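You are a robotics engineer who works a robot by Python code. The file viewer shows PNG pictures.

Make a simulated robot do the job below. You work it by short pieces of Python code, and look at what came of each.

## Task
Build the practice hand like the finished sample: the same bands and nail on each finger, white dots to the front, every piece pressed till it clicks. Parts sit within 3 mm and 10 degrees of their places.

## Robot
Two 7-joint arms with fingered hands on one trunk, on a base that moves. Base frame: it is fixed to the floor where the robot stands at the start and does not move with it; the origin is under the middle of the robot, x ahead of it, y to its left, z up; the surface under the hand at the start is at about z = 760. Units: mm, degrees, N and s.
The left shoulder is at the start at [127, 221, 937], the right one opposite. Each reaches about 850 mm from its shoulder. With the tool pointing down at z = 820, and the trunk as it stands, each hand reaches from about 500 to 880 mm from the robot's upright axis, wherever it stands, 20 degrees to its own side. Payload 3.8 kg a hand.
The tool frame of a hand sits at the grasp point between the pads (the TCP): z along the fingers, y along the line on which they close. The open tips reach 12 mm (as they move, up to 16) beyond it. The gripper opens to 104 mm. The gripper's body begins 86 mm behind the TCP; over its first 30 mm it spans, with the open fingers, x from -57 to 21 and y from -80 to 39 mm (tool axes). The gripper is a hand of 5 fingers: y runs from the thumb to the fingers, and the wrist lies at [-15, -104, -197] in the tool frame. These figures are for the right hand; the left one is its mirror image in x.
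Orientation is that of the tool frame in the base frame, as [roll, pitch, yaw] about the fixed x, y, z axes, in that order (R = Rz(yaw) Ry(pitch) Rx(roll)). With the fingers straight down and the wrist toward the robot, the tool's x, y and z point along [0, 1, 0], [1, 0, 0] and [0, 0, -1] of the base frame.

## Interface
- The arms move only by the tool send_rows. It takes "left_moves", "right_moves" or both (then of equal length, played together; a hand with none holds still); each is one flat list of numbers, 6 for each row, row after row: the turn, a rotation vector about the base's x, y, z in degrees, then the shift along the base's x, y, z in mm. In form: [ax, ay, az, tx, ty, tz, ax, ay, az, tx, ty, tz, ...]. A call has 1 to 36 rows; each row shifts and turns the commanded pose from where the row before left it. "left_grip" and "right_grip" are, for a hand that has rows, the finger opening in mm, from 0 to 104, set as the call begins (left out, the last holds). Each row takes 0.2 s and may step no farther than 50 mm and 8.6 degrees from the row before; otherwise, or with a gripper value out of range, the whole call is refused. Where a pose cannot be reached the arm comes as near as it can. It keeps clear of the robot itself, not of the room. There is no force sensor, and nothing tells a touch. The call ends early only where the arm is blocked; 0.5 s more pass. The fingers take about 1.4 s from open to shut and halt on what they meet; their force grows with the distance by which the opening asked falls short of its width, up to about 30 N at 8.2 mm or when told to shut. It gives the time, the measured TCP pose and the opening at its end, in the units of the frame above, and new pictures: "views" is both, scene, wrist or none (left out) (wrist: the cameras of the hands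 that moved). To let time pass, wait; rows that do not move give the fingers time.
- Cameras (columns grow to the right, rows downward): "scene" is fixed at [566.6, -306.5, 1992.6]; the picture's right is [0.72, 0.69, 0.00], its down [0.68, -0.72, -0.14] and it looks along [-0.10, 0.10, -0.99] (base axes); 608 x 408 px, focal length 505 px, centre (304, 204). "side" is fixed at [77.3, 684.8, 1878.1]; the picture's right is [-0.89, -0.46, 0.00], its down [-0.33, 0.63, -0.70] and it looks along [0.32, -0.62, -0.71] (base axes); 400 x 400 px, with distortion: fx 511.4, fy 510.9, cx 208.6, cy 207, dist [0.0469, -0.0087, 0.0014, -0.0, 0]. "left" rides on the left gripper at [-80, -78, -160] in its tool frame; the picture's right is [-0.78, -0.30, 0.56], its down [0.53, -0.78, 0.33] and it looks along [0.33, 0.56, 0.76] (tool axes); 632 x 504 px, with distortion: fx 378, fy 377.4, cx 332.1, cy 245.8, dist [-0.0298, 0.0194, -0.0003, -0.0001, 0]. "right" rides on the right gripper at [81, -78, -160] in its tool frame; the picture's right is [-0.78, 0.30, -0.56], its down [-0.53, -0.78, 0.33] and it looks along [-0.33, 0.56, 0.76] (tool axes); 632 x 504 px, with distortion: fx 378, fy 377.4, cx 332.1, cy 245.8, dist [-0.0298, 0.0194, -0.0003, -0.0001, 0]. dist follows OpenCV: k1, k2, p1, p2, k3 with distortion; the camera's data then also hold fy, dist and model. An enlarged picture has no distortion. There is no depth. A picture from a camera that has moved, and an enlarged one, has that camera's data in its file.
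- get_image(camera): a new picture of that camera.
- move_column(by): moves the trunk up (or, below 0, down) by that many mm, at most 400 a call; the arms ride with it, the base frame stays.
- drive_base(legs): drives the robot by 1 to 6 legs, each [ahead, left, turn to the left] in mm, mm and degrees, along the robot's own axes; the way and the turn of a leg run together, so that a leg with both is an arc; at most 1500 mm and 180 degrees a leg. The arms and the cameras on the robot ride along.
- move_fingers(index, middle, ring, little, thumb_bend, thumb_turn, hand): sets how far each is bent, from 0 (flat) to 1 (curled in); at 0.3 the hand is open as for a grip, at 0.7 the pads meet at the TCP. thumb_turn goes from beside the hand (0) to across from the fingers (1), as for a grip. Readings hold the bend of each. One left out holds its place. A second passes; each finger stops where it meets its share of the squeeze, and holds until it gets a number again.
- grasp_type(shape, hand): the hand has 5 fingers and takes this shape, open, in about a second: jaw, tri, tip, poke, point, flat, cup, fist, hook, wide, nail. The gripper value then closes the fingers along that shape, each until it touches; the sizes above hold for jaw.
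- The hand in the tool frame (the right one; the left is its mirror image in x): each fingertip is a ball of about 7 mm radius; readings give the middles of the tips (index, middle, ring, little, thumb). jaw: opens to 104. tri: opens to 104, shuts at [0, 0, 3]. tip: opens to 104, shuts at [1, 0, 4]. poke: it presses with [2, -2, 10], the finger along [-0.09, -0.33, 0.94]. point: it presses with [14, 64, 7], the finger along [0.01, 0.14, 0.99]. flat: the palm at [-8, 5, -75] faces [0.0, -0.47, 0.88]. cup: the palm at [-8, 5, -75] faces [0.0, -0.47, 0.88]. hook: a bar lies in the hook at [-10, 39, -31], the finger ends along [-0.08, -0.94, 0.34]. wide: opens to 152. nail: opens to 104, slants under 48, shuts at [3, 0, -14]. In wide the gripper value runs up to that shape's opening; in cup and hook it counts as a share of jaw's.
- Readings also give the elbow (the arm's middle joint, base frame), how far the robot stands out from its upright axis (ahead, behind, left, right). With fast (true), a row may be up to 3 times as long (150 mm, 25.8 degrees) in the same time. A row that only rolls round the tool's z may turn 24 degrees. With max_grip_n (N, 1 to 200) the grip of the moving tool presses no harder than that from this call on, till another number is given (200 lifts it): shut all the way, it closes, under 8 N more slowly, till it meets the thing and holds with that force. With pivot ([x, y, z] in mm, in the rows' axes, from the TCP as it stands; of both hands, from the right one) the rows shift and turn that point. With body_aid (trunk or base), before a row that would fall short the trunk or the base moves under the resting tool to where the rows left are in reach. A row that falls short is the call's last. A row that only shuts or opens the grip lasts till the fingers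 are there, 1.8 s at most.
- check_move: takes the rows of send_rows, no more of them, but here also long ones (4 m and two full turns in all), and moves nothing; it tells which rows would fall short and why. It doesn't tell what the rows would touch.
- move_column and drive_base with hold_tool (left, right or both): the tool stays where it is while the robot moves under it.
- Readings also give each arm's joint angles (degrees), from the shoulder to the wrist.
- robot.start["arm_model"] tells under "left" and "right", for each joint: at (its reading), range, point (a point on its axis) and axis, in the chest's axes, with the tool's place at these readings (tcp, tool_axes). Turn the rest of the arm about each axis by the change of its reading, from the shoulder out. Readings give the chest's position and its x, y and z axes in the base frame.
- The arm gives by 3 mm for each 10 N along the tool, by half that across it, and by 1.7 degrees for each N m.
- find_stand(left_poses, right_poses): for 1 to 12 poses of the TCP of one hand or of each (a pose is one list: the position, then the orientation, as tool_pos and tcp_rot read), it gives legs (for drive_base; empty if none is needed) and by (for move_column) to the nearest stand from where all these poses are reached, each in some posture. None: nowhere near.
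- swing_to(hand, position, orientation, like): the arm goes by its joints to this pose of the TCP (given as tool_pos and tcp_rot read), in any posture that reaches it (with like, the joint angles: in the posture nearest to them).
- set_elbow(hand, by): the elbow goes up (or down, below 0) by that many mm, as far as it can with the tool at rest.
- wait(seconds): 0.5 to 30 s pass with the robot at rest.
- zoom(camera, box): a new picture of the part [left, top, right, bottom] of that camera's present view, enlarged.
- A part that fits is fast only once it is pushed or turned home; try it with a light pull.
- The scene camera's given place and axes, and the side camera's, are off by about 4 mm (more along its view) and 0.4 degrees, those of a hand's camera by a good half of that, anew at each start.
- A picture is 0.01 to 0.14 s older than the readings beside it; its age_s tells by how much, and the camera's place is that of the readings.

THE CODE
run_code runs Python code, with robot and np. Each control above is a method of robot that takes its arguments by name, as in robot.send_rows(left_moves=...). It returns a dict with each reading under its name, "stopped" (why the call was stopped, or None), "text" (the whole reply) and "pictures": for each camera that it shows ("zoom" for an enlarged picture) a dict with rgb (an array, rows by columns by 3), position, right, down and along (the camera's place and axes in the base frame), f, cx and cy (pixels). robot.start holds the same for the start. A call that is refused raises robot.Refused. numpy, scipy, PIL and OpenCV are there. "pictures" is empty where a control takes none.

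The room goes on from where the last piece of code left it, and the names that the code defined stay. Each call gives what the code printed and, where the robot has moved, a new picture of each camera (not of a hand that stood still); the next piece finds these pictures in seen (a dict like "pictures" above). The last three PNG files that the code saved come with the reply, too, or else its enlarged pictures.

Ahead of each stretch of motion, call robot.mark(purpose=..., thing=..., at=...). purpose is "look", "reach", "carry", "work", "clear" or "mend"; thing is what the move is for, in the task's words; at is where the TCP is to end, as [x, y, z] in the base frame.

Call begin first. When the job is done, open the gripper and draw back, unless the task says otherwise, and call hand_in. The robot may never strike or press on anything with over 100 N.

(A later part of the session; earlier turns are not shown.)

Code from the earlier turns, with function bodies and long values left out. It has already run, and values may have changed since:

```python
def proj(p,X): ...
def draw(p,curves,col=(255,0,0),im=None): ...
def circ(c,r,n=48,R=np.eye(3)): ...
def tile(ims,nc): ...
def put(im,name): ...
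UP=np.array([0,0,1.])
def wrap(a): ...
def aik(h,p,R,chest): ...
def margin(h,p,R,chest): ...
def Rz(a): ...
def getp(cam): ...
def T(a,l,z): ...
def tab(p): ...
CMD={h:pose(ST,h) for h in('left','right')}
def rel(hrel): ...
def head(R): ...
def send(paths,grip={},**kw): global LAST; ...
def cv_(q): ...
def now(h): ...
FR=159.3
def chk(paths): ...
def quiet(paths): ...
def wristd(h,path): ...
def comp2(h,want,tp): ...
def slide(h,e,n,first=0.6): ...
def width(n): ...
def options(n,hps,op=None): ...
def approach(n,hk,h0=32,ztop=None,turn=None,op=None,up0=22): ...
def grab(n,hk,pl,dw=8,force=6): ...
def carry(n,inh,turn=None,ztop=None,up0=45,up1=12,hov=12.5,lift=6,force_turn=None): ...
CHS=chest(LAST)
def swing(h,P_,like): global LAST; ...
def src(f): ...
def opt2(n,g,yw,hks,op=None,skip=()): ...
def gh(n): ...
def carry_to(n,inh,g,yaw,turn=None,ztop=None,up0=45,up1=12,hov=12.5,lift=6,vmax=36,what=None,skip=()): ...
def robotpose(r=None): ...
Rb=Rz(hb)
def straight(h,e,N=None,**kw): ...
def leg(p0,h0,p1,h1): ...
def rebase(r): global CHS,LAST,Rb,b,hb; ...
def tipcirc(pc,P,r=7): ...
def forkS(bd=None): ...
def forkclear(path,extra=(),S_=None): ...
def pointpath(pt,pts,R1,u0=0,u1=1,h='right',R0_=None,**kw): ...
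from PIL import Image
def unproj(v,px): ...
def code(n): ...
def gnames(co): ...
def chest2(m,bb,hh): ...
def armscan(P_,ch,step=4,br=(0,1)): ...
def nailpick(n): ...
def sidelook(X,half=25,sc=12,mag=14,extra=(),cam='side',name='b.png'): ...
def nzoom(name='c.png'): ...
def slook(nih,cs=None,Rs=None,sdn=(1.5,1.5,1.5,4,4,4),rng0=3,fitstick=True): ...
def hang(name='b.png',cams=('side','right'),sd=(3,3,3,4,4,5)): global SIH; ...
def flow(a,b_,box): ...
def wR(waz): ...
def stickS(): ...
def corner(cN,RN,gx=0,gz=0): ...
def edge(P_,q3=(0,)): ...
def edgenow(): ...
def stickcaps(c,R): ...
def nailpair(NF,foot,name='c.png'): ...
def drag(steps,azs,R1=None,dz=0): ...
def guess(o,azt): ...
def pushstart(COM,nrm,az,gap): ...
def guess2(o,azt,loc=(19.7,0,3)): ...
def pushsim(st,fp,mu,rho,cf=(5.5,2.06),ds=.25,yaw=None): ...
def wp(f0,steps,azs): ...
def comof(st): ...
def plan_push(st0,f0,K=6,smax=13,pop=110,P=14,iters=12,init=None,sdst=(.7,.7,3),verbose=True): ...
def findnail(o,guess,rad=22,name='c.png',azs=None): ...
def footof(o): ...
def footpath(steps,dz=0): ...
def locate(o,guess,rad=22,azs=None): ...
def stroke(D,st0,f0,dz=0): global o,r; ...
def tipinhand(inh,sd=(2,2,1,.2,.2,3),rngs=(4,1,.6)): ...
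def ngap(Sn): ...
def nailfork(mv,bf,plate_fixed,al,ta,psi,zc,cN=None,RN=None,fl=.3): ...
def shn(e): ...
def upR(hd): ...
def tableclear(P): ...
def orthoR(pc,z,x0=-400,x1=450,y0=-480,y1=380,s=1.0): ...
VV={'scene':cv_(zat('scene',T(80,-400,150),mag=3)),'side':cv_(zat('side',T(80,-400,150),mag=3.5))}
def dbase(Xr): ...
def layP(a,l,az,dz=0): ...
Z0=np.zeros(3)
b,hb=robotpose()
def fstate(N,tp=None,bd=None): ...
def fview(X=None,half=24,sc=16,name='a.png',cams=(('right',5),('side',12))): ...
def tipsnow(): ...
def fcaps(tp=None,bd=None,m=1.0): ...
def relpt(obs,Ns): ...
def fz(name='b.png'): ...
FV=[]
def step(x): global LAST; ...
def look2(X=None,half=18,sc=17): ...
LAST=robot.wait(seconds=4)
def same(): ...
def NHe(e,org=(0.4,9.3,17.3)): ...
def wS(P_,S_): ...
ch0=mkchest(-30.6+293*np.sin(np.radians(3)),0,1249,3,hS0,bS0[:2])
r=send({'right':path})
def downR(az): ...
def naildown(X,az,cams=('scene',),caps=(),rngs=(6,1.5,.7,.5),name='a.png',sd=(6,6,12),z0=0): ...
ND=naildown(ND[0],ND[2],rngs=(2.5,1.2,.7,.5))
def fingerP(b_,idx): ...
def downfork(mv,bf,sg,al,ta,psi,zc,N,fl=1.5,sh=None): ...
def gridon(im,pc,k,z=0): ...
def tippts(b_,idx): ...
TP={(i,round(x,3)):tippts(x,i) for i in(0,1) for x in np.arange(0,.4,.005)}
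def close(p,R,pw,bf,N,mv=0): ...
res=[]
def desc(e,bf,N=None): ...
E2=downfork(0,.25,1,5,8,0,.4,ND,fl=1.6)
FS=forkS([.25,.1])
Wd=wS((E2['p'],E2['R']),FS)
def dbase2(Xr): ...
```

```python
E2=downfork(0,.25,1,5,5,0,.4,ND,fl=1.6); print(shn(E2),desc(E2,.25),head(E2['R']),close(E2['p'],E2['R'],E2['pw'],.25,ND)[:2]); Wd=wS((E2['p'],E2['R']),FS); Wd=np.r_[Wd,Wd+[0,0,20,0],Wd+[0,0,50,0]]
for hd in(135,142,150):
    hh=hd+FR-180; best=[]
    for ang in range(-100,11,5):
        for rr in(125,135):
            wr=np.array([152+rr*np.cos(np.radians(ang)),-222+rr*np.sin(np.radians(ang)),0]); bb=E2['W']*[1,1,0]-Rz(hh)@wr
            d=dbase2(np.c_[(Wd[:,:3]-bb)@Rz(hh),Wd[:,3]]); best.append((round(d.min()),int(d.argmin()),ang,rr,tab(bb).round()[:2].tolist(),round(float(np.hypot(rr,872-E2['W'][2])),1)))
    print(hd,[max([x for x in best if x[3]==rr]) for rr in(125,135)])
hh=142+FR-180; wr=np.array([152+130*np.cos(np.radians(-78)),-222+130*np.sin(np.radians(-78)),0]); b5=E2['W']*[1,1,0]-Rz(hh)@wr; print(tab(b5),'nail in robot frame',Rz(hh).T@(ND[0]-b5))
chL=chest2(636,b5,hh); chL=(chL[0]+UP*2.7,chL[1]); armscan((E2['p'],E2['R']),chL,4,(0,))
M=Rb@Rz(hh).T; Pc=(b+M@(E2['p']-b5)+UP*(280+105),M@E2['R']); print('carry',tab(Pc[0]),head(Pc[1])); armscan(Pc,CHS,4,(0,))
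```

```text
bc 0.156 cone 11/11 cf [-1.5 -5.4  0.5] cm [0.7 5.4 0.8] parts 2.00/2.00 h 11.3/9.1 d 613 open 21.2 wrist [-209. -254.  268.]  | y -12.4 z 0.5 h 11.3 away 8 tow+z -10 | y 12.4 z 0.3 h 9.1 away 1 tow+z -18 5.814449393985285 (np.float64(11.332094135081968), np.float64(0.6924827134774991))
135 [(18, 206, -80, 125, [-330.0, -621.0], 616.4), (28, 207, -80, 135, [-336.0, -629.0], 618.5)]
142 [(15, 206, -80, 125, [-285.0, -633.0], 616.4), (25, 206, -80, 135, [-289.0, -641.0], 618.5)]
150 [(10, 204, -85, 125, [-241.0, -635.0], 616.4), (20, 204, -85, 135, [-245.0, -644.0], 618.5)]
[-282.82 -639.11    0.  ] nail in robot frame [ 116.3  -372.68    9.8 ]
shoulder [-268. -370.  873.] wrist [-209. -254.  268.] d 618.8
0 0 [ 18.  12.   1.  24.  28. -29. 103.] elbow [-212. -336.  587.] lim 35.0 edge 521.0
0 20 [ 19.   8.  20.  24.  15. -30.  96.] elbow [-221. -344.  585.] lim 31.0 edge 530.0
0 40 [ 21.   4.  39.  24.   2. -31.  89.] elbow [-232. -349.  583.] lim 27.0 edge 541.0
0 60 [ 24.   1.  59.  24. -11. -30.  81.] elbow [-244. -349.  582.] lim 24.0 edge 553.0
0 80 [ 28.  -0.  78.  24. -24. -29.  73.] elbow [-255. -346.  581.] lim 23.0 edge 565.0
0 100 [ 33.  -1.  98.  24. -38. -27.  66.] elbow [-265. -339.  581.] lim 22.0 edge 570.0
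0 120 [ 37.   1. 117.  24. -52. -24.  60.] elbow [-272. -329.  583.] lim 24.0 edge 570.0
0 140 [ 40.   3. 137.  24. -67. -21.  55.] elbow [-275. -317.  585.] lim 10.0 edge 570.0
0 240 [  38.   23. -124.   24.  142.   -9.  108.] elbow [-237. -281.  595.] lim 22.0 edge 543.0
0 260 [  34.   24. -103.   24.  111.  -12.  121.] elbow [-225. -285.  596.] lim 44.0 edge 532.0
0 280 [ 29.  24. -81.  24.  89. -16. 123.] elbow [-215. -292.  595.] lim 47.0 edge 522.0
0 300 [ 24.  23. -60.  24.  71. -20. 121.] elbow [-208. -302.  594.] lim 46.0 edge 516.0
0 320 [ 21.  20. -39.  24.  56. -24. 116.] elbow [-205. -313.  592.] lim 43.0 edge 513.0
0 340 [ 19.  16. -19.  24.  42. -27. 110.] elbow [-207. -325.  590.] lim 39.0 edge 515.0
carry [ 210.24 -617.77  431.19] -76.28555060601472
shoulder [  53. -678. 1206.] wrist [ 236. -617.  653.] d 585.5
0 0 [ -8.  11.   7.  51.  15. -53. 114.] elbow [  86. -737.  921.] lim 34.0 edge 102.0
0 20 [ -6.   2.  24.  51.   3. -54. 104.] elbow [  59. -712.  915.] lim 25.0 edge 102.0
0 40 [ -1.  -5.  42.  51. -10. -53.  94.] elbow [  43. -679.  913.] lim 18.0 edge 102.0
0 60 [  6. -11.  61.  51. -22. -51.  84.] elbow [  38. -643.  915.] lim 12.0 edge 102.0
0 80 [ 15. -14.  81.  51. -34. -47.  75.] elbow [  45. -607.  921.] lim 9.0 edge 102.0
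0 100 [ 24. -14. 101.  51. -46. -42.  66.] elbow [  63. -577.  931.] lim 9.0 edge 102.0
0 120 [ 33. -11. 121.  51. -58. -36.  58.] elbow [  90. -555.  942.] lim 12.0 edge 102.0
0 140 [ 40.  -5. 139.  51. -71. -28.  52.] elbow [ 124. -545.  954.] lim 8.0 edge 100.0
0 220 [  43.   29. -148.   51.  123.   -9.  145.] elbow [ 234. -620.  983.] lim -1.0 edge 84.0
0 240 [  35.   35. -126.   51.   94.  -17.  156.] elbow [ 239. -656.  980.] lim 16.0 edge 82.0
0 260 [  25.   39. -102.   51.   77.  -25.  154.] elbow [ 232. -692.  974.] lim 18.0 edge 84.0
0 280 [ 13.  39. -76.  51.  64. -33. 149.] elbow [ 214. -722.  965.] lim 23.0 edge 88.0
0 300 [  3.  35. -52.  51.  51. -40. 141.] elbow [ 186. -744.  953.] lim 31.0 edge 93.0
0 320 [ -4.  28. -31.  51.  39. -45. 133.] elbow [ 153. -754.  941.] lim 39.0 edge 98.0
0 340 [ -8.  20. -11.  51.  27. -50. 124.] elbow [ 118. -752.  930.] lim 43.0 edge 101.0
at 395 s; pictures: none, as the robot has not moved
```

```python
s=CMD['right']; pr=pointpath(Z0,[s[0]+T(-10,0,60),T(210,-270,880),T(170,-380,700),Pc[0]+T(0,60,90),Pc[0]],Pc[1],u0=.3,v0=12,v1=10,vmax=48,acc=14)
print(len(pr),wristd('right',pr).round()); c_=forkclear(pr,S_=forkS([.25,.13]))
sl=CMD['left']; el=(b+Rb@[395,30,760],sl[1]); pl=straight('left',el,N=len(pr)); print(wristd('left',pl).round())
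assert c_>15 and chk({'right':pr,'left':pl})
robot.mark(purpose='mend',thing='white nail, fallen again (go down to pick it up)',at=[float(x) for x in Pc[0]])
r=send({'right':pr,'left':pl}); print(r['stands out'],Rb.T@(np.array(r['left_elbow'])-b))
```

```text
16 [561. 535. 502. 475. 456. 445. 441. 444. 453. 467. 487. 510. 536. 558. 575. 585.]
clear [(27, 'slab'), (38, 'rack'), (37, 'slab'), (31, 'slab'), (40, 'slab'), (55, 'slab'), (68, 'slab'), (74, 'slab'), (56, 'slab'), (41, 'slab'), (34, 'slab'), (33, 'slab'), (49, 'slab'), (72, 'slab'), (88, 'slab'), (93, 'slab')]
[404. 398. 390. 382. 375. 370. 367. 366. 367. 369. 374. 379. 384. 389. 393. 395.]
left hand would fall short: row 13, 15 (row 13: joint 5, 7 at its end (1 is at the shoulder); short by 10.0 mm and 1.0 degrees; another posture of the arm reaches the last pose; with body_aid the robot looks for a place from which the rows are in reach)
left fingertips at the last pose, as now bent (base frame): [[-50.0, -237.0, 756.0], [-52.0, -219.0, 756.0], [-81.0, -206.0, 815.0], [-83.0, -195.0, 822.0], [-94.0, -232.0, 757.0]]
right fingertips at the last pose, as now bent (base frame): [[-22.0, -707.0, 399.0], [-42.0, -729.0, 395.0], [-36.0, -665.0, 489.0], [-46.0, -668.0, 496.0], [-16.0, -673.0, 431.0]]
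Traceback (most recent call last):
  File "code358", line 4, in <module>
    assert c_>15 and chk({'right':pr,'left':pl})
           ^^^^^^^^^^^^^^^^^^^^^^^^^^^^^^^^^^^^^
AssertionError
at 395 s; pictures: scene, side
```

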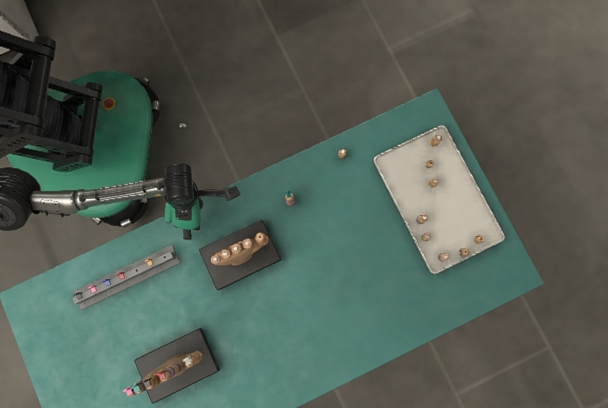

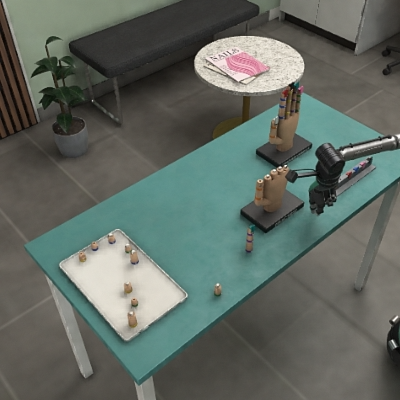

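```python
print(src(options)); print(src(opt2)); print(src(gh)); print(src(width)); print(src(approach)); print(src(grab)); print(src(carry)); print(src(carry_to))
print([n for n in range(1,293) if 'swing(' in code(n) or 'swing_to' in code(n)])
for X_,hd in((T(514,-195,960),-20),(T(514,-195,960),20),(T(514,-245,930),-60),(T(630,225,790),0),(T(730,280,790),30),(T(470,340,790),-40)):
    print(tab(X_),hd,margin('left',X_,rel(hd),ch0).max(1).round())
```

```text
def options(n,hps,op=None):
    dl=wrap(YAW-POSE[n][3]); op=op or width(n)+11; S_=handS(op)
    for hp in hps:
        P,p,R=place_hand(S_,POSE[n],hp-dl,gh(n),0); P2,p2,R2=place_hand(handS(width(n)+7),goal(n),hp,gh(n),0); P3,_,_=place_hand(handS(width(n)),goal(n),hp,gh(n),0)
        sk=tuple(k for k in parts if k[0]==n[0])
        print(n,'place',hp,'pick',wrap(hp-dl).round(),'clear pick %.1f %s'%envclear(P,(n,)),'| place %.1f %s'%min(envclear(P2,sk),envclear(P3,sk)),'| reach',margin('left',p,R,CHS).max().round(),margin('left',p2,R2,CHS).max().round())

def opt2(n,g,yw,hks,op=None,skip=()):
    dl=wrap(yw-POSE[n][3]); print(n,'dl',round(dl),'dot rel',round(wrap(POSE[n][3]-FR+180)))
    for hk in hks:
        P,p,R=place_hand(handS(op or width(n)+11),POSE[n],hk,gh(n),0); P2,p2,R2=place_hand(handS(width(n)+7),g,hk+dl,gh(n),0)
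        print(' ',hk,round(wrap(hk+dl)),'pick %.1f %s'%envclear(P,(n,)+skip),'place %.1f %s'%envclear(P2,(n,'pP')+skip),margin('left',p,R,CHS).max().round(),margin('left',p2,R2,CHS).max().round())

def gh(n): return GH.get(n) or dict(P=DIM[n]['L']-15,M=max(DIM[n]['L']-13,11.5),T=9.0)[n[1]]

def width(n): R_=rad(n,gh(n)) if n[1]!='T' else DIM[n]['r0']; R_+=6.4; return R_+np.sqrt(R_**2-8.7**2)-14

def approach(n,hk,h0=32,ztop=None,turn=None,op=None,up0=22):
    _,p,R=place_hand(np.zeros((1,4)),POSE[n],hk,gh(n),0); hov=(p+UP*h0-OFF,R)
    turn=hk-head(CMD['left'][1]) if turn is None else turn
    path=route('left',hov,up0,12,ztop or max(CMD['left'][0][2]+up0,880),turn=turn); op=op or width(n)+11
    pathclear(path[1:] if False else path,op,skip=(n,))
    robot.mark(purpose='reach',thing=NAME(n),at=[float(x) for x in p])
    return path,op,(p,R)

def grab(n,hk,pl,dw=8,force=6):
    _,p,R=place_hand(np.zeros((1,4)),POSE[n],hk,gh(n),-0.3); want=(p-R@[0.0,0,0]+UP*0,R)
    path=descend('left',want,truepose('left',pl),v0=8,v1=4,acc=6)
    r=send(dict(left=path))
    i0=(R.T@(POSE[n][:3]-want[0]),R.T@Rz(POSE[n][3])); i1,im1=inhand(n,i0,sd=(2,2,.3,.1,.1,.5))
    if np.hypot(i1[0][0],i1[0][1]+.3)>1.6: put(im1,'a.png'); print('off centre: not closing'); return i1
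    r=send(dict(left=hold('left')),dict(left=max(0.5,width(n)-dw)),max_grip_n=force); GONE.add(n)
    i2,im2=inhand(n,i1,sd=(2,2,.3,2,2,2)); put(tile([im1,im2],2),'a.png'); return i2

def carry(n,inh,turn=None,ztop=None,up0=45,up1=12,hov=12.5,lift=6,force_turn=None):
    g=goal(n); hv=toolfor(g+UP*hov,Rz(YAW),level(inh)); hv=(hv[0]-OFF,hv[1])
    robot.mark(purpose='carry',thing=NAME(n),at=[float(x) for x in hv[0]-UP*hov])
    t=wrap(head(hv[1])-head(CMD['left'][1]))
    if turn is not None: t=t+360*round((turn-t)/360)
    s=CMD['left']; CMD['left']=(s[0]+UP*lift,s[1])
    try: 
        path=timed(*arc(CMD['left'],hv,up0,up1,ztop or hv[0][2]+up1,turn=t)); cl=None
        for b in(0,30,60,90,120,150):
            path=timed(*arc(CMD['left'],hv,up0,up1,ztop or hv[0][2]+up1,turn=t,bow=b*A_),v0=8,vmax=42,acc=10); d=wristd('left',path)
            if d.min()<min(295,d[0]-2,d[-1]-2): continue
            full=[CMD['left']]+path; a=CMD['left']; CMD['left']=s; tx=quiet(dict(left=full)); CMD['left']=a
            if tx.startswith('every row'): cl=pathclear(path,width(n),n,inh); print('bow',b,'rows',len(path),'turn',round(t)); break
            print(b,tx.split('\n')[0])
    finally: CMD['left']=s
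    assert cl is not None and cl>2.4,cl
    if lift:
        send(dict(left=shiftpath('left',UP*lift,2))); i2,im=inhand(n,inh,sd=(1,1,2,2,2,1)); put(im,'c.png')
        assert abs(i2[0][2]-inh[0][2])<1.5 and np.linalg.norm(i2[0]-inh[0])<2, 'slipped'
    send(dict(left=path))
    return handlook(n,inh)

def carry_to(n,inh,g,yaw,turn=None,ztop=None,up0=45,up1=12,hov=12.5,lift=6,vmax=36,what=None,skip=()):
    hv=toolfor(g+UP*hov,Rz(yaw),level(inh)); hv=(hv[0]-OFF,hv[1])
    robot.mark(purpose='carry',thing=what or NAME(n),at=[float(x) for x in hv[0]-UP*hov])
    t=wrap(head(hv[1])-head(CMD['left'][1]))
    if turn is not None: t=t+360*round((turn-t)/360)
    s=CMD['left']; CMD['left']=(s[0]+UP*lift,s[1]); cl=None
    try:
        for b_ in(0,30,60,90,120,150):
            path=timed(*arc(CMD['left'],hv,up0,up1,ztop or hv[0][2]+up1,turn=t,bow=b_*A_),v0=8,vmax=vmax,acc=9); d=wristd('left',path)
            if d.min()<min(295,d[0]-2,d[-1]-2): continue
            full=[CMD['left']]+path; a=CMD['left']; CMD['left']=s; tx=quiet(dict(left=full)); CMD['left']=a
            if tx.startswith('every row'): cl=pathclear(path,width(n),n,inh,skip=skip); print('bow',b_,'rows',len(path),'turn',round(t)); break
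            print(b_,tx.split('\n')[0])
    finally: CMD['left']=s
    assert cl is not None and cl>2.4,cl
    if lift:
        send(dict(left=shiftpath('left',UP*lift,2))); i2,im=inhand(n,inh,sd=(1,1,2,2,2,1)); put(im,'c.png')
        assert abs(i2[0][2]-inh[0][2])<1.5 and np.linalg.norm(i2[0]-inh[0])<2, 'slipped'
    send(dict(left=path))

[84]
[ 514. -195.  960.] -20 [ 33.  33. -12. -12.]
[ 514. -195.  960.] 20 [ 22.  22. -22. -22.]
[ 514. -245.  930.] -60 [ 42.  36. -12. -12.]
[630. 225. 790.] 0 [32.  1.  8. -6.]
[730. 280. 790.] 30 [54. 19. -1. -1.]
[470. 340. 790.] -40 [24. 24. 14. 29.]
at 395 s; pictures: none, as the robot has not moved
```

```python
assert chk({'right':pr})
robot.mark(purpose='mend',thing='white nail, fallen again (go down to pick it up)',at=[float(x) for x in Pc[0]])
r=send({'right':pr})
el=(b+Rb@[400,60,780],Rz(0)@sl[1]); Q,E_l,_=aik('left',*el,CHS); m=margin('left',*el,CHS)[0]; i=m.argmax(); print(Q[0,i].round(),m[i].round(),Rb.T@(E_l[i]-b)); 
js=[j for j in range(72) if m[j]>15]; print([(Q[0,j].round().tolist(),(Rb.T@(E_l[j]-b)).round().tolist()) for j in js[::3]])
```

```text
right t 398.4 tab [ 207.81 -615.58  431.9 ] head -76.2 err [-2.43  2.18  0.71] rot [ 0.15 -0.03  0.02] open 33.1 q [ -3.  30. -35.  51.  42. -44. 135.] chest z 1209.9
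[ 17.  37. -47. 116.  22. -61.  22.] 28.0 [108.21 380.19 971.19]
[([2.0, 19.0, -28.0, 116.0, 16.0, -68.0, 1.0], [48.0, 305.0, 925.0]), ([10.0, 31.0, -38.0, 116.0, 20.0, -64.0, 13.0], [83.0, 354.0, 949.0]), ([22.0, 40.0, -52.0, 116.0, 23.0, -59.0, 26.0], [122.0, 391.0, 984.0]), ([38.0, 47.0, -70.0, 116.0, 25.0, -54.0, 39.0], [163.0, 414.0, 1027.0]), ([57.0, 49.0, -91.0, 116.0, 25.0, -49.0, 53.0], [204.0, 422.0, 1076.0]), ([77.0, 46.0, -112.0, 116.0, 24.0, -44.0, 68.0], [242.0, 413.0, 1127.0]), ([92.0, 39.0, -130.0, 116.0, 20.0, -40.0, 85.0], [274.0, 388.0, 1177.0])]
at 398 s; pictures: scene, right, side
```

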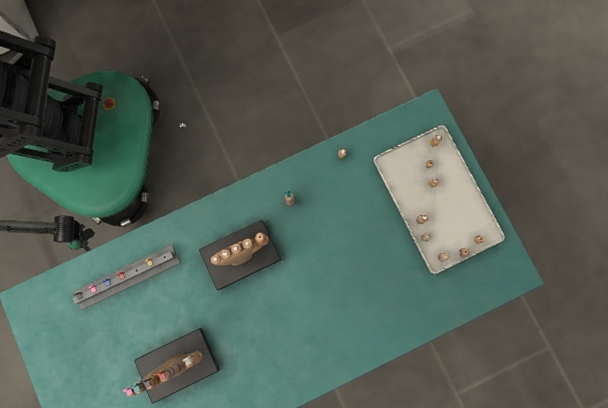

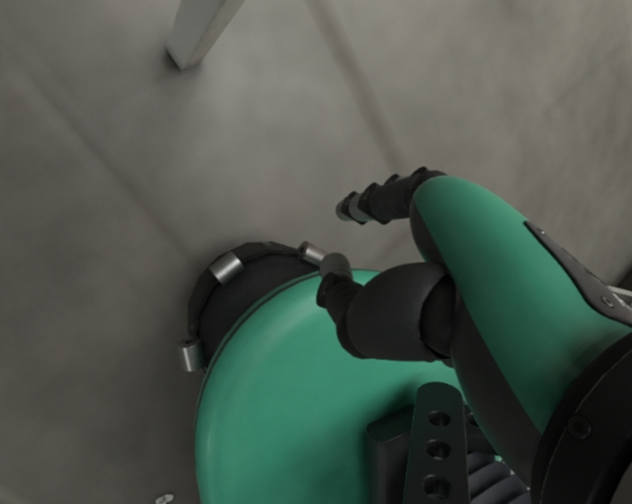

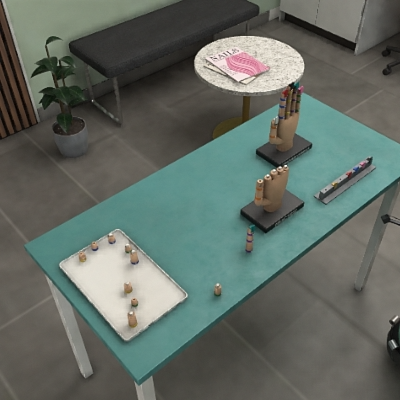

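```python
el=(b+Rb@[372,25,760],sl[1]); Q,E_l,_=aik('left',*el,CHS); m=margin('left',*el,CHS)[0]; i=m.argmax(); print(Q[0,i].round(),m[i])
r=swing('left',el,Q[0,i]); assert r['stopped'] is None
b,hb=robotpose(); lg=leg(b,hb,b5,hh); print(lg,r['stands out'])
robot.mark(purpose='mend',thing='white nail, fallen again (go down to pick it up)',at=[float(x) for x in E2['p']+UP*105])
r=robot.drive_base(legs=[lg]); rebase(r); print(r['stands out'])
ND2=naildown(ND[0],ND[2],cams=('scene',),rngs=(2.5,1.2,.7,.5))
```

```text
[ 20.  36. -57. 116.  15. -60.  31.] 28.24375541243853
left t 401.8 tab [   8.89 -263.15  760.1 ] head 26.7 err [ 0.15 -0.89  0.1 ] rot [-0.13 -0.18  0.  ] open 28.1 q [ 20.  36. -57. 116.  14. -60.  32.] chest z 1210.2
[-19.260665708601532, 144.4407717741116, 82.10000000000002] [430.0, 332.0, 444.0, 420.0]
robot [-284.5 -638.3    0. ] rel heading 141.7 chest [-486.5, -503.0, 1210.2] [-0.5137, 0.8541, -0.082] [-282.0, 175.0] stopped None
left t 405.7 tab [-588.92 -426.61  760.3 ] head 108.6 err [0. 0. 0.] rot [0. 0. 0.] open 28.1 q [ 20.  36. -57. 116.  14. -60.  32.] chest z 1210.2
right t 405.7 tab [-210.16 -280.39  432.1 ] head 5.7 err [0. 0. 0.] rot [0. 0. 0.] open 33.1 q [ -3.  30. -35.  51.  41. -44. 135.] chest z 1210.2
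[431.0, 347.0, 444.0, 421.0]
('scene',) nail [-145.05 -273.88    9.8 ] top end az (table) -127.4
at 406 s; pictures: scene, right, left, side, a.png
```

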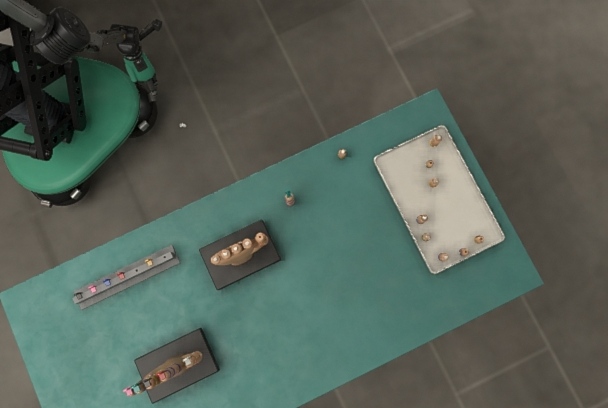

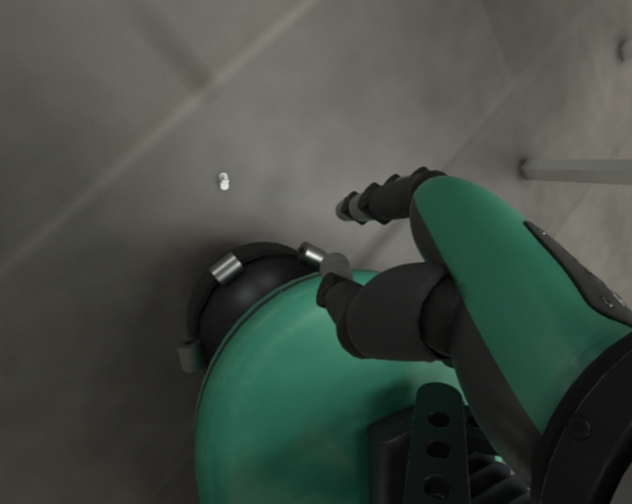

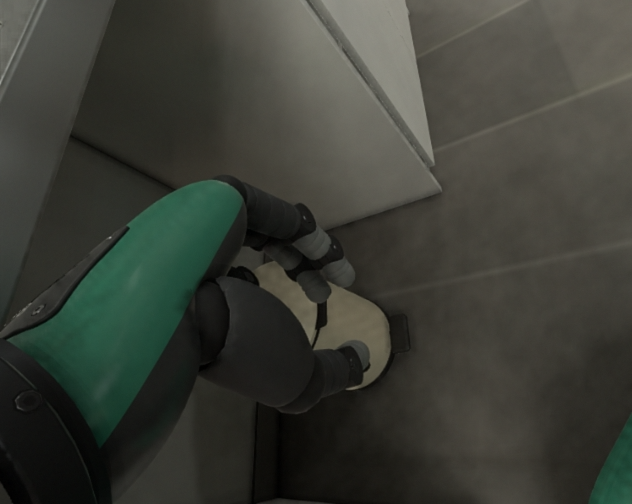

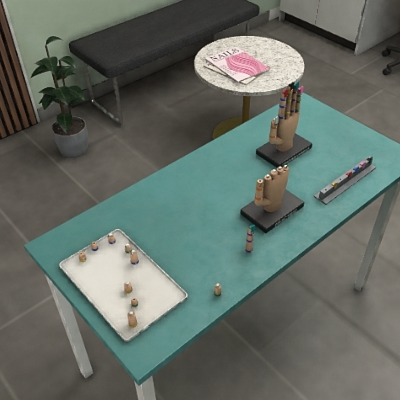

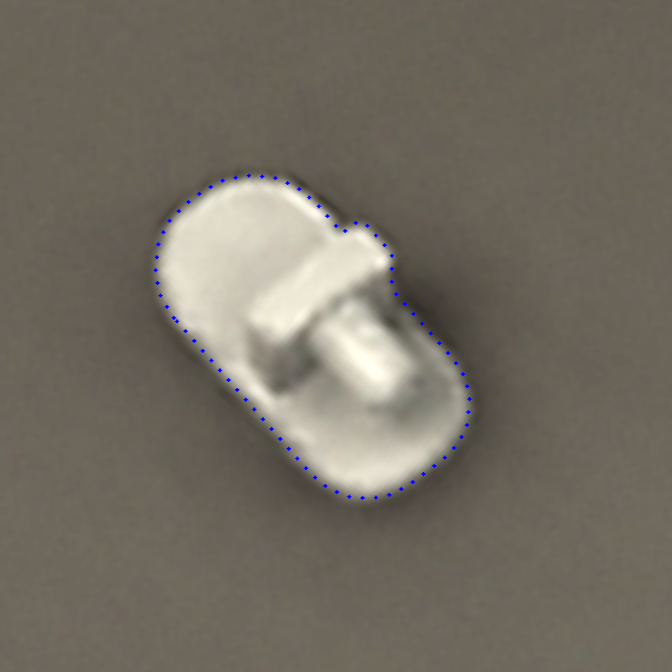

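```python
pc=cv_(getp('left')); print(tab(pc['position']))
def ray(pc,px):
    from scipy.optimize import least_squares
    o=np.array(pc['position']); f=lambda x:proj(pc,o+100*(pc['along']+x[0]*np.array(pc['right'])+x[1]*np.array(pc['down'])))-px
    x=least_squares(f,[0,0]).x; d=pc['along']+x[0]*np.array(pc['right'])+x[1]*np.array(pc['down']); return o,d/np.linalg.norm(d)
for nm,px in(('side corner',(441,190)),('side back',(330,229)),('pedal',(408,335)),('far side',(300,501)),('far side2',(350,503))):
    o_,d_=ray(pc,np.array(px,float)); print(nm,tab(o_-d_*o_[2]/d_[2]).round())
for px in((110,0),(70,135),(35,230),(0,300),(45,0),(0,110)):
    o_,d_=ray(pc,np.array(px,float)); print(px,tab(d_).round(2),[tab(o_+d_*(a-tab(o_)[0])/tab(d_)[0]).round().tolist() for a in(-700,-740)])
print('left elbow',tab(np.array(LAST['left_elbow'])))
for m_ in(916,840,760,700,636):
    ch=chest2(m_,b,hb); P_=(CMD['left'][0]+UP*(m_-916),CMD['left'][1]); o=aik('left',*P_,ch); print(m_,[(q,tab(o[1][np.abs(wrap(o[0][0,:,2]-q)).argmin()]).round().tolist()) for q in(-57,-35,-15)])
```

```text
[-489.33 -476.06  920.63]
side corner [-708.   99.    0.]
side back [-1081.    93.     0.]
pedal [-855. -284.    0.]
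far side [-1202.  -666.     0.]
far side2 [-1051.  -660.     0.]
(110, 0) [-0.61  0.78 -0.16] [[-700.0, -208.0, 864.0], [-740.0, -157.0, 854.0]]
(70, 135) [-0.79  0.57 -0.22] [[-700.0, -325.0, 861.0], [-740.0, -297.0, 850.0]]
(35, 230) [-0.89  0.38 -0.25] [[-700.0, -386.0, 863.0], [-740.0, -369.0, 851.0]]
(0, 300) [-0.94  0.24 -0.24] [[-700.0, -423.0, 866.0], [-740.0, -413.0, 856.0]]
(45, 0) [-0.67  0.73 -0.09] [[-700.0, -247.0, 894.0], [-740.0, -204.0, 888.0]]
(0, 110) [-0.82  0.56 -0.11] [[-700.0, -331.0, 892.0], [-740.0, -304.0, 886.0]]
left elbow [-604.98 -859.11  970.3 ]
916 [(-57, [-609.0, -858.0, 965.0]), (-35, [-510.0, -852.0, 923.0]), (-15, [-342.0, -765.0, 932.0])]
840 [(-57, [-624.0, -856.0, 878.0]), (-35, [-498.0, -848.0, 836.0]), (-15, [-316.0, -737.0, 875.0])]
760 [(-57, [-640.0, -853.0, 785.0]), (-35, [-306.0, -532.0, 995.0]), (-15, [-274.0, -655.0, 865.0])]
700 [(-57, [-651.0, -849.0, 714.0]), (-35, [-514.0, -849.0, 681.0]), (-15, [-281.0, -674.0, 795.0])]
636 [(-57, [-663.0, -845.0, 636.0]), (-35, [-497.0, -844.0, 610.0]), (-15, [-299.0, -712.0, 706.0])]
at 406 s; pictures: none, as the robot has not moved
```

```python
r=robot.set_elbow(hand='left',by=-42); LAST=r; print(tab(np.array(r['left_elbow'])),r['left_joint angles'],r['stopped'])
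if tab(np.array(r['left_elbow']))[0]>-560:
    r=robot.move_column(by=-150); rebase(r); e_=tab(np.array(r['left_elbow'])); print('left elbow',e_)
    if e_[0]>-590 and r['stopped'] is None:
        r=robot.move_column(by=-132); rebase(r); print('left elbow',tab(np.array(r['left_elbow']))); SH=CHS[0]+CHS[1]@[39.6,-221.1,0]; print(tab(SH))
        NDr=naildown(ND[0],ND[2],cams=('right',),rngs=(6,2.5,1.2,.7,.5),sd=(6,6,5),name='b.png')
```

```text
[-518.45 -852.17  929.2 ] [3.3, 22.3, -37.9, 115.5, 10.6, -63.6, 11.5] None
robot [-284.5 -638.3    0. ] rel heading 141.7 chest [-514.7, -456.3, 1050.3] [-0.4955, 0.8252, -0.2712] [-132.0, 325.0] stopped None
left t 409.1 tab [-588.9  -429.49  609.9 ] head 108.6 err [0. 0. 0.] rot [0. 0. 0.] open 28.1 q [  4.  22. -36. 126.   4. -67.  11.] chest z 1050.3
right t 409.1 tab [-210.06 -280.35  283.9 ] head 5.8 err [0. 0. 0.] rot [0. 0. 0.] open 33.1 q [-10.  17.  -2.  64.  22. -52. 121.] chest z 1050.3
left elbow [-517.03 -851.1   766.2 ]
robot [-284.3 -638.3    0. ] rel heading 141.7 chest [-550.0, -396.8, 890.9] [-0.4423, 0.7365, -0.5117] [0.0, 456.0] stopped None
left t 411.3 tab [-589.26 -427.7   481.5 ] head 108.6 err [0. 0. 0.] rot [0. 0. 0.] open 28.1 q [  5.  20. -36. 140.  -5. -71.   8.] chest z 890.9
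right t 411.3 tab [-210.73 -279.43  153.2 ] head 5.6 err [0. 0. 0.] rot [0. 0. 0.] open 33.1 q [ -7.  -0.  22.  80.  12. -58. 104.] chest z 890.9
left elbow [-510.69 -844.97  608.  ]
[-263.85 -371.03  870.6 ]
('right',) nail [-147.71 -274.82    9.8 ] top end az (table) -127.9
at 411 s; pictures: scene, right, left, side, b.png
```

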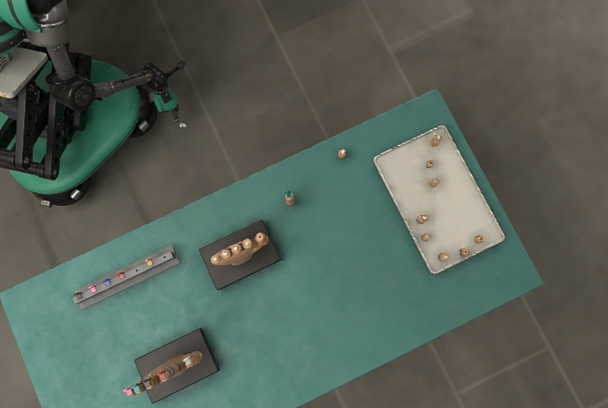

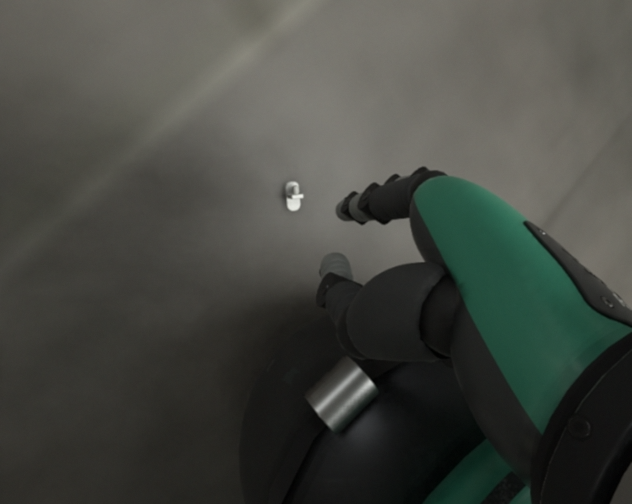

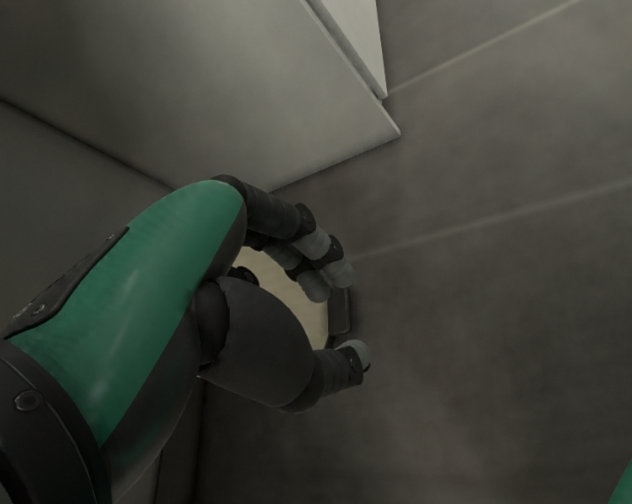

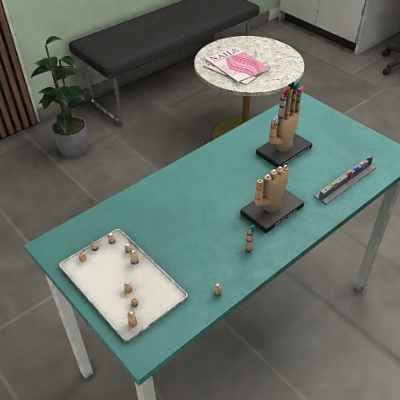

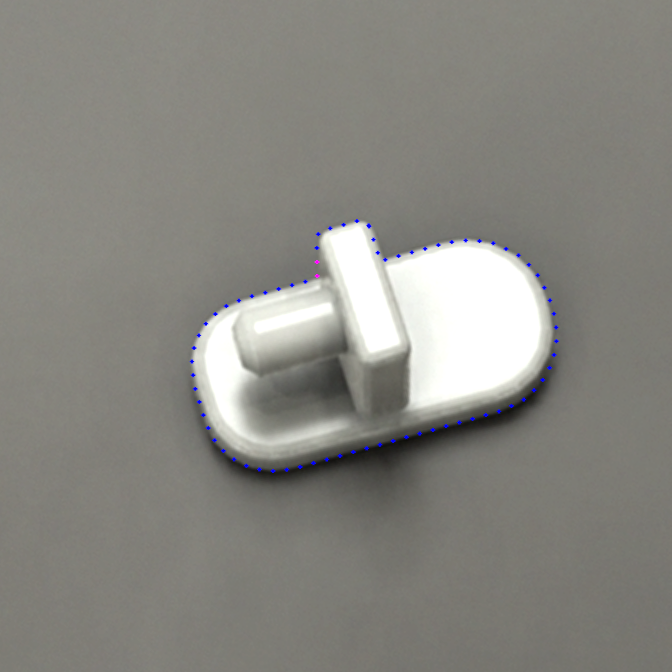

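```python
E2=downfork(0,.25,1,5,5,0,.4,NDr,fl=1.6); print(shn(E2),np.linalg.norm(E2['W']-SH)); PT=(E2['p']-E2['R']@[.6,.8,.6],E2['R'])
tp=now('right'); e=comp2('right',(PT[0]+UP*18-E2['pw']*2,PT[1]),tp); path=straight('right',e,v0=12,v1=6,vmax=28); print(len(path),wristd('right',path).round())
print(quiet({'right':path+[(e[0]-UP*10,e[1]),(e[0]-UP*19+E2['pw']*2,e[1])]})[:200]); assert chk({'right':path})
robot.mark(purpose='mend',thing='white nail on the floor (reach to pinch it)',at=[float(x) for x in PT[0]])
LAST=robot.move_fingers(middle=0.11,hand='right'); r=send({'right':path}); print(LAST['right_bend'],LAST['right_fingertips'][:2])
NDr=naildown(NDr[0],NDr[2],cams=('right',),caps=fcaps(m=2),rngs=(2.5,1.2,.7,.5),sd=(3,3,1),name='b.png'); fstate(NDr)
fview(X=ND[0]+UP*12,half=28,sc=14,cams=(('right',5),('scene',14)))
```

```text
bc 0.156 cone 11/11 cf [-1.5 -5.4  0.5] cm [0.7 5.4 0.8] parts 2.00/2.00 h 11.3/9.1 d 613 open 21.2 wrist [-211. -254.  268.] 615.6631140252615
5 [527. 550. 573. 588. 597.]
every row is in reach
right fingertips at the last pose, as now bent (base frame): [[-243.0, -195.0, 11.0], [-224.0, -217.0, 7.0], [-286.0, -203.0, 101.0], [-285.0, -213.0, 108.0], [-276.0, -183.0, 43
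right t 413.7 tab [-213.58 -279.54   62.5 ] head 5.6 err [ 1.75 -1.4  -2.83] rot [-0.12  0.08  0.15] open 33.1 q [ 10.  10.   6.  44.  20. -38. 109.] chest z 889.0
[0.25, 0.11, 0.95, 0.95, 0.85, 1.0] [[7.0, 65.0, 0.0], [-11.1, 89.6, -6.7]]
('right',) nail [-145.93 -274.29    9.8 ] top end az (table) -125.9
   index ball in nail axes [-18.1 -13.9   0.5] height 27.9 gap 9.4 at [-4.1 -5.4  0.5] part 2.0
   middle ball in nail axes [-16.3  16.6  -5.2] height 26.1 gap 10.4 at [-4.1  5.4  0. ] part 2.0
at 414 s; pictures: scene, right, side, b.png, a.png
```

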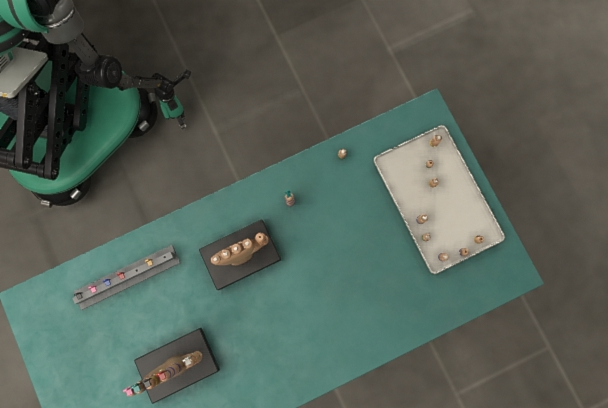

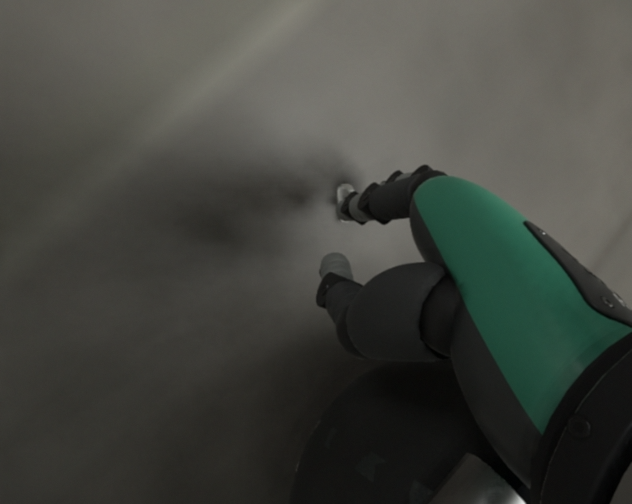

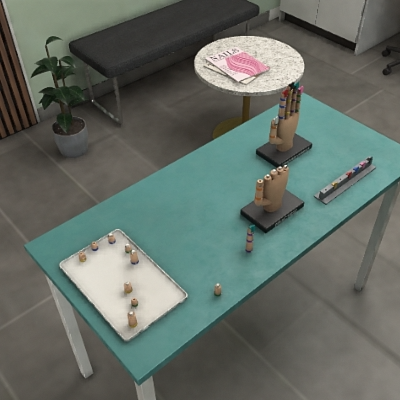

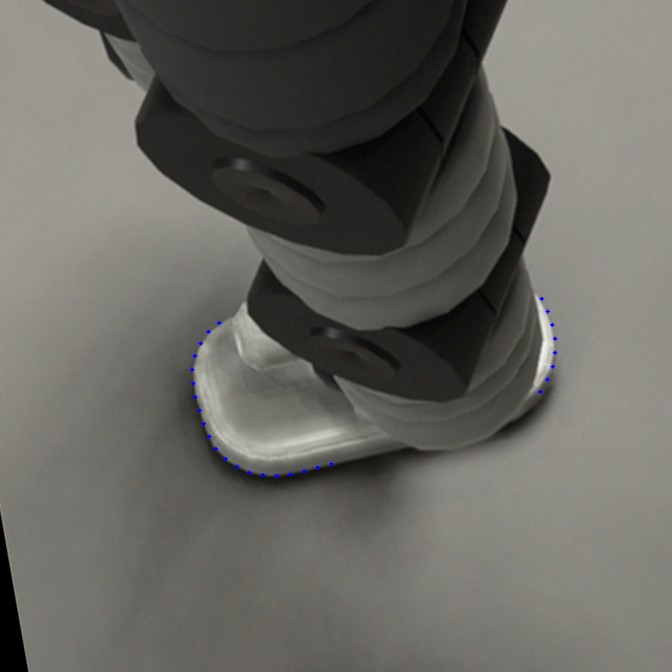

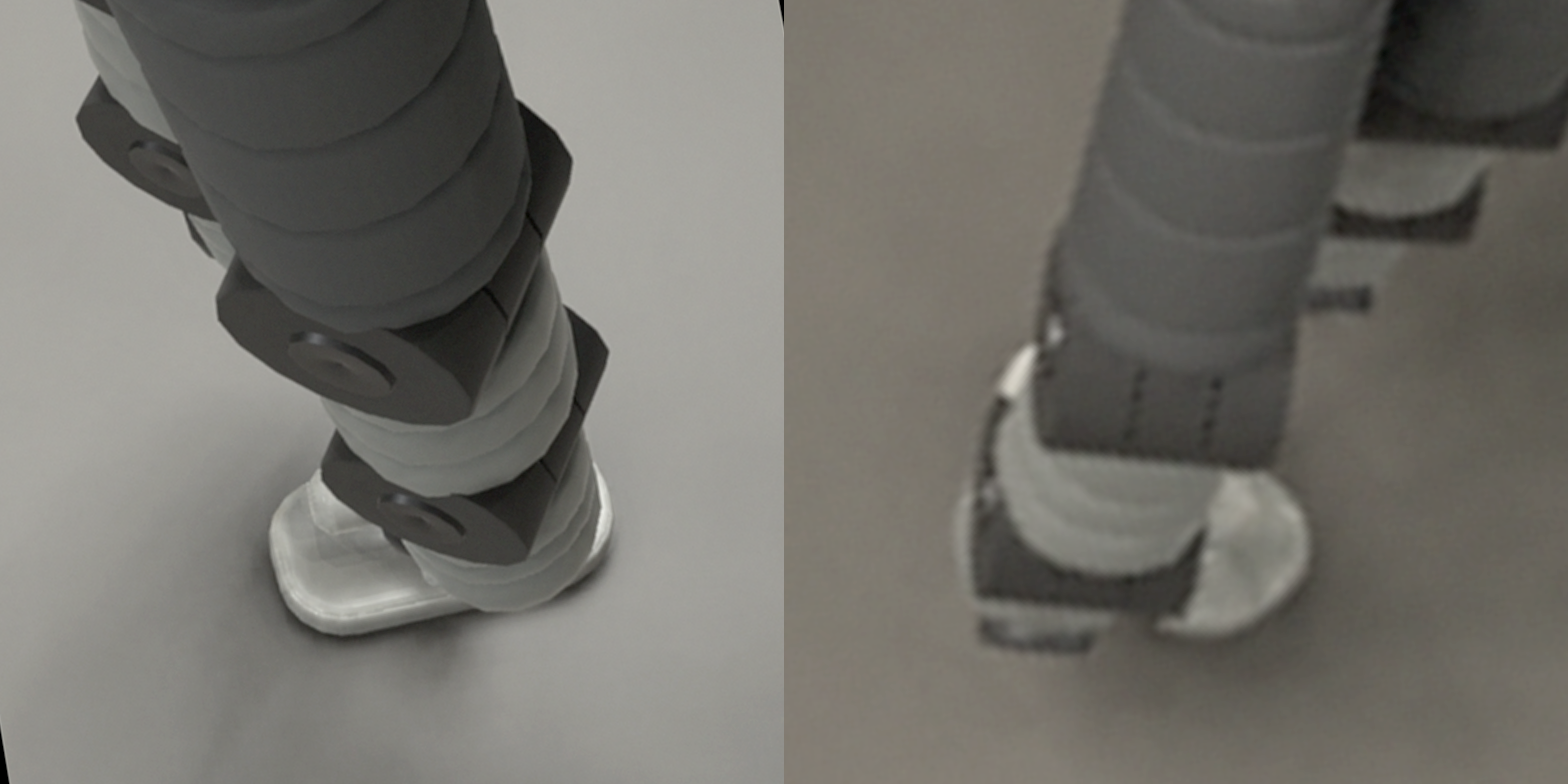

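```python
p,Rt=now('right'); v=VV['right']; im=np.array(Image.open('a.png'))[:,:784].copy(); im2=np.array(Image.open('a.png'))[:,784:].copy()
o_,d_=unproj(v,(503,520)); ref=p+Rt@np.array([7,65.5,1.]); Xb=o_+d_*((ref-o_)@d_); print('index ball in tool',(Rt.T@(Xb-p)).round(1))
def balls(v,im,cs,col): 
    v=dict(v); v['rgb']=im; return draw(v,[tipcirc(v,c,6.3) for c in cs],col)
cs=[p+Rt@np.array(x) for x in([7,65.5,1.],[-11.1,90.1,-5.7])]; im=balls(v,im,cs,(255,255,0)); im2=balls(VV['scene'],im2,[c+ND[0]-NDr[0] for c in cs],(255,255,0))
def hubs(v,im,dx=0):
    v=dict(v); v['rgb']=im; cs=[]
    for idx,x in((1,.262),(0,.11)):
        P=fingerP(x,idx)+[0,.4,.6]
        for k,rr in((2,6.9),(1,8.3)):
            for s_ in(-1,1): cs.append(circ(p+dx+Rt@(P[k]+[s_*(rr-.4),0,0]),rr,R=Rt@np.array([[0,0,1],[1,0,0],[0,1,0.]])))
    return draw(v,cs,(0,255,255))
put(np.c_[hubs(v,im).transpose(2,0,1),hubs(VV['scene'],im2,ND[0]-NDr[0]).transpose(2,0,1)].transpose(1,2,0),'b.png')
for c in cs: print((NDr[1].T@(c-NDr[0])).round(1))
print((NDr[1].T@(Xb-NDr[0])).round(1))
```

```text
index ball in tool [ 7.8 65.1  1.7]
[-19.8 -14.9   1.9]
[-16.7  15.8  -3.3]
[-19.3 -15.9   2. ]
at 414 s; pictures: b.png
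```

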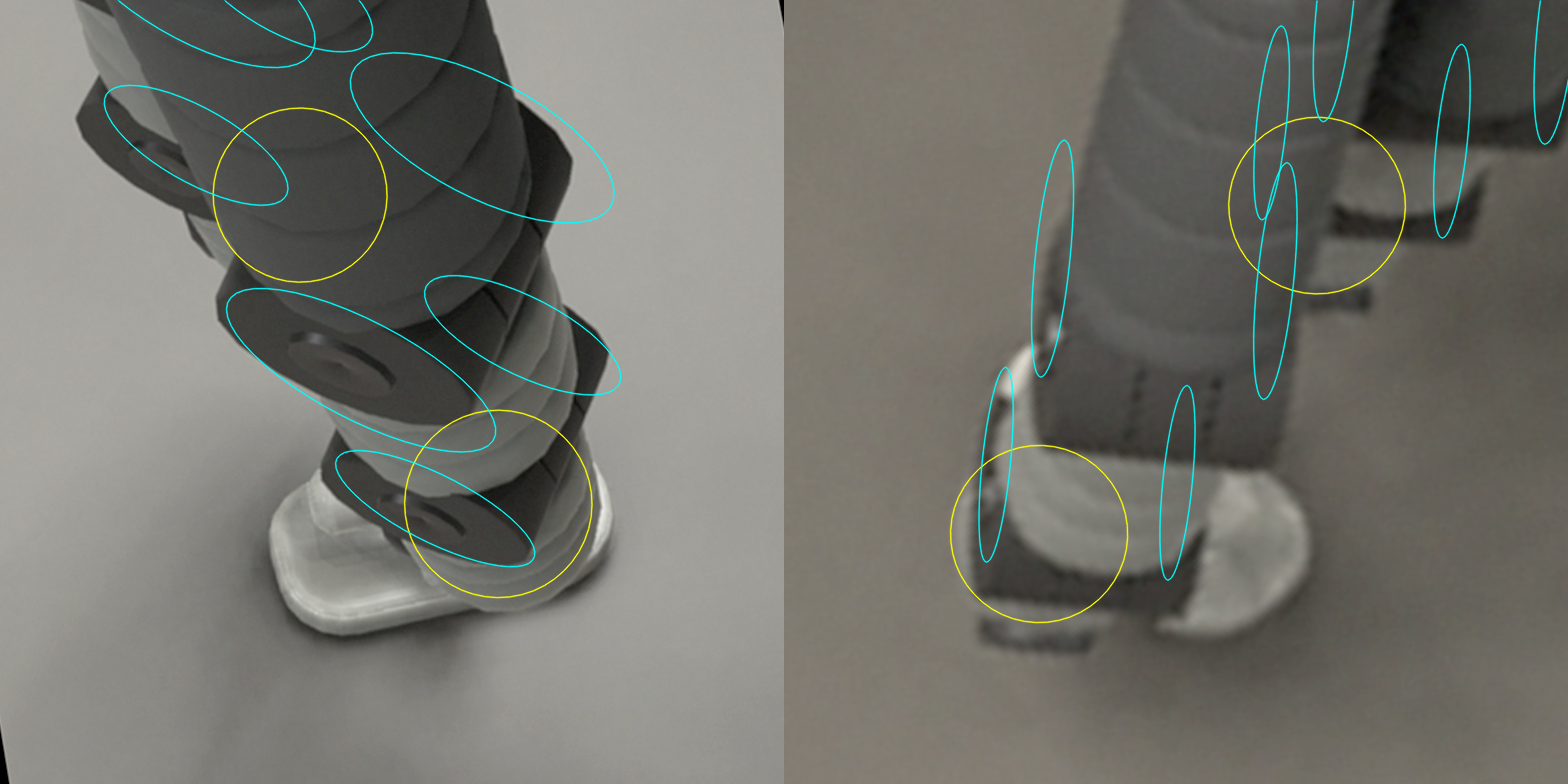

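```python
yh,zh=NDr[1][:,1],NDr[1][:,2]; s=CMD['right']; e=(s[0]-zh*1.5+yh*1.0-UP*16.6,s[1]); path=slide('right',e,4,first=.4); print(wristd('right',path)); assert chk({'right':path})
r=send({'right':path})
def dlook(N,bm=None):
    p,Rt=now('right'); Nn=naildown(N[0],N[2],cams=('right',),caps=fcaps(m=1.5),rngs=(2.5,1.2,.7,.5),sd=(3,3,1.5),name='b.png')
    f=np.array(LAST['right_fingertips']); print('index',(Nn[1].T@(p+Rt@np.array([7.8,65.1,1.7])-Nn[0])).round(1),'middle',(Nn[1].T@(p+Rt@(f[1]+[0,.5,1])-Nn[0])).round(1),f[:2].tolist()); return Nn
def look3(X,half=22,sc=14):
    fview(X=X,half=half,sc=sc,cams=(('right',5),('scene',14))); im=np.array(Image.open('a.png')); w=im.shape[1]//2; FV.append(np.r_[im[:,w:],im[:,:w]]); put(tile(FV[-3:],3),'a.png')
FV=[]; NDr=dlook(NDr); look3(ND[0])
```

```text
[601.37 605.51 609.57 613.62]
right t 415.2 tab [-211.64 -277.31   46.5 ] head 5.6 err [ 2.    0.2  -2.23] rot [-0.    0.01  0.07] open 33.1 q [ 18.  11.   6.  30.  22. -32. 104.] chest z 889.0
('right',) nail [-146.89 -273.09    9.8 ] top end az (table) -128.0
index [ -3.  -15.3   1.2] middle [-0.4 16.1 -5.3] [[7.0, 65.0, 0.0], [-11.1, 89.6, -6.7]]
at 415 s; pictures: scene, right, side, b.png, a.png
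```

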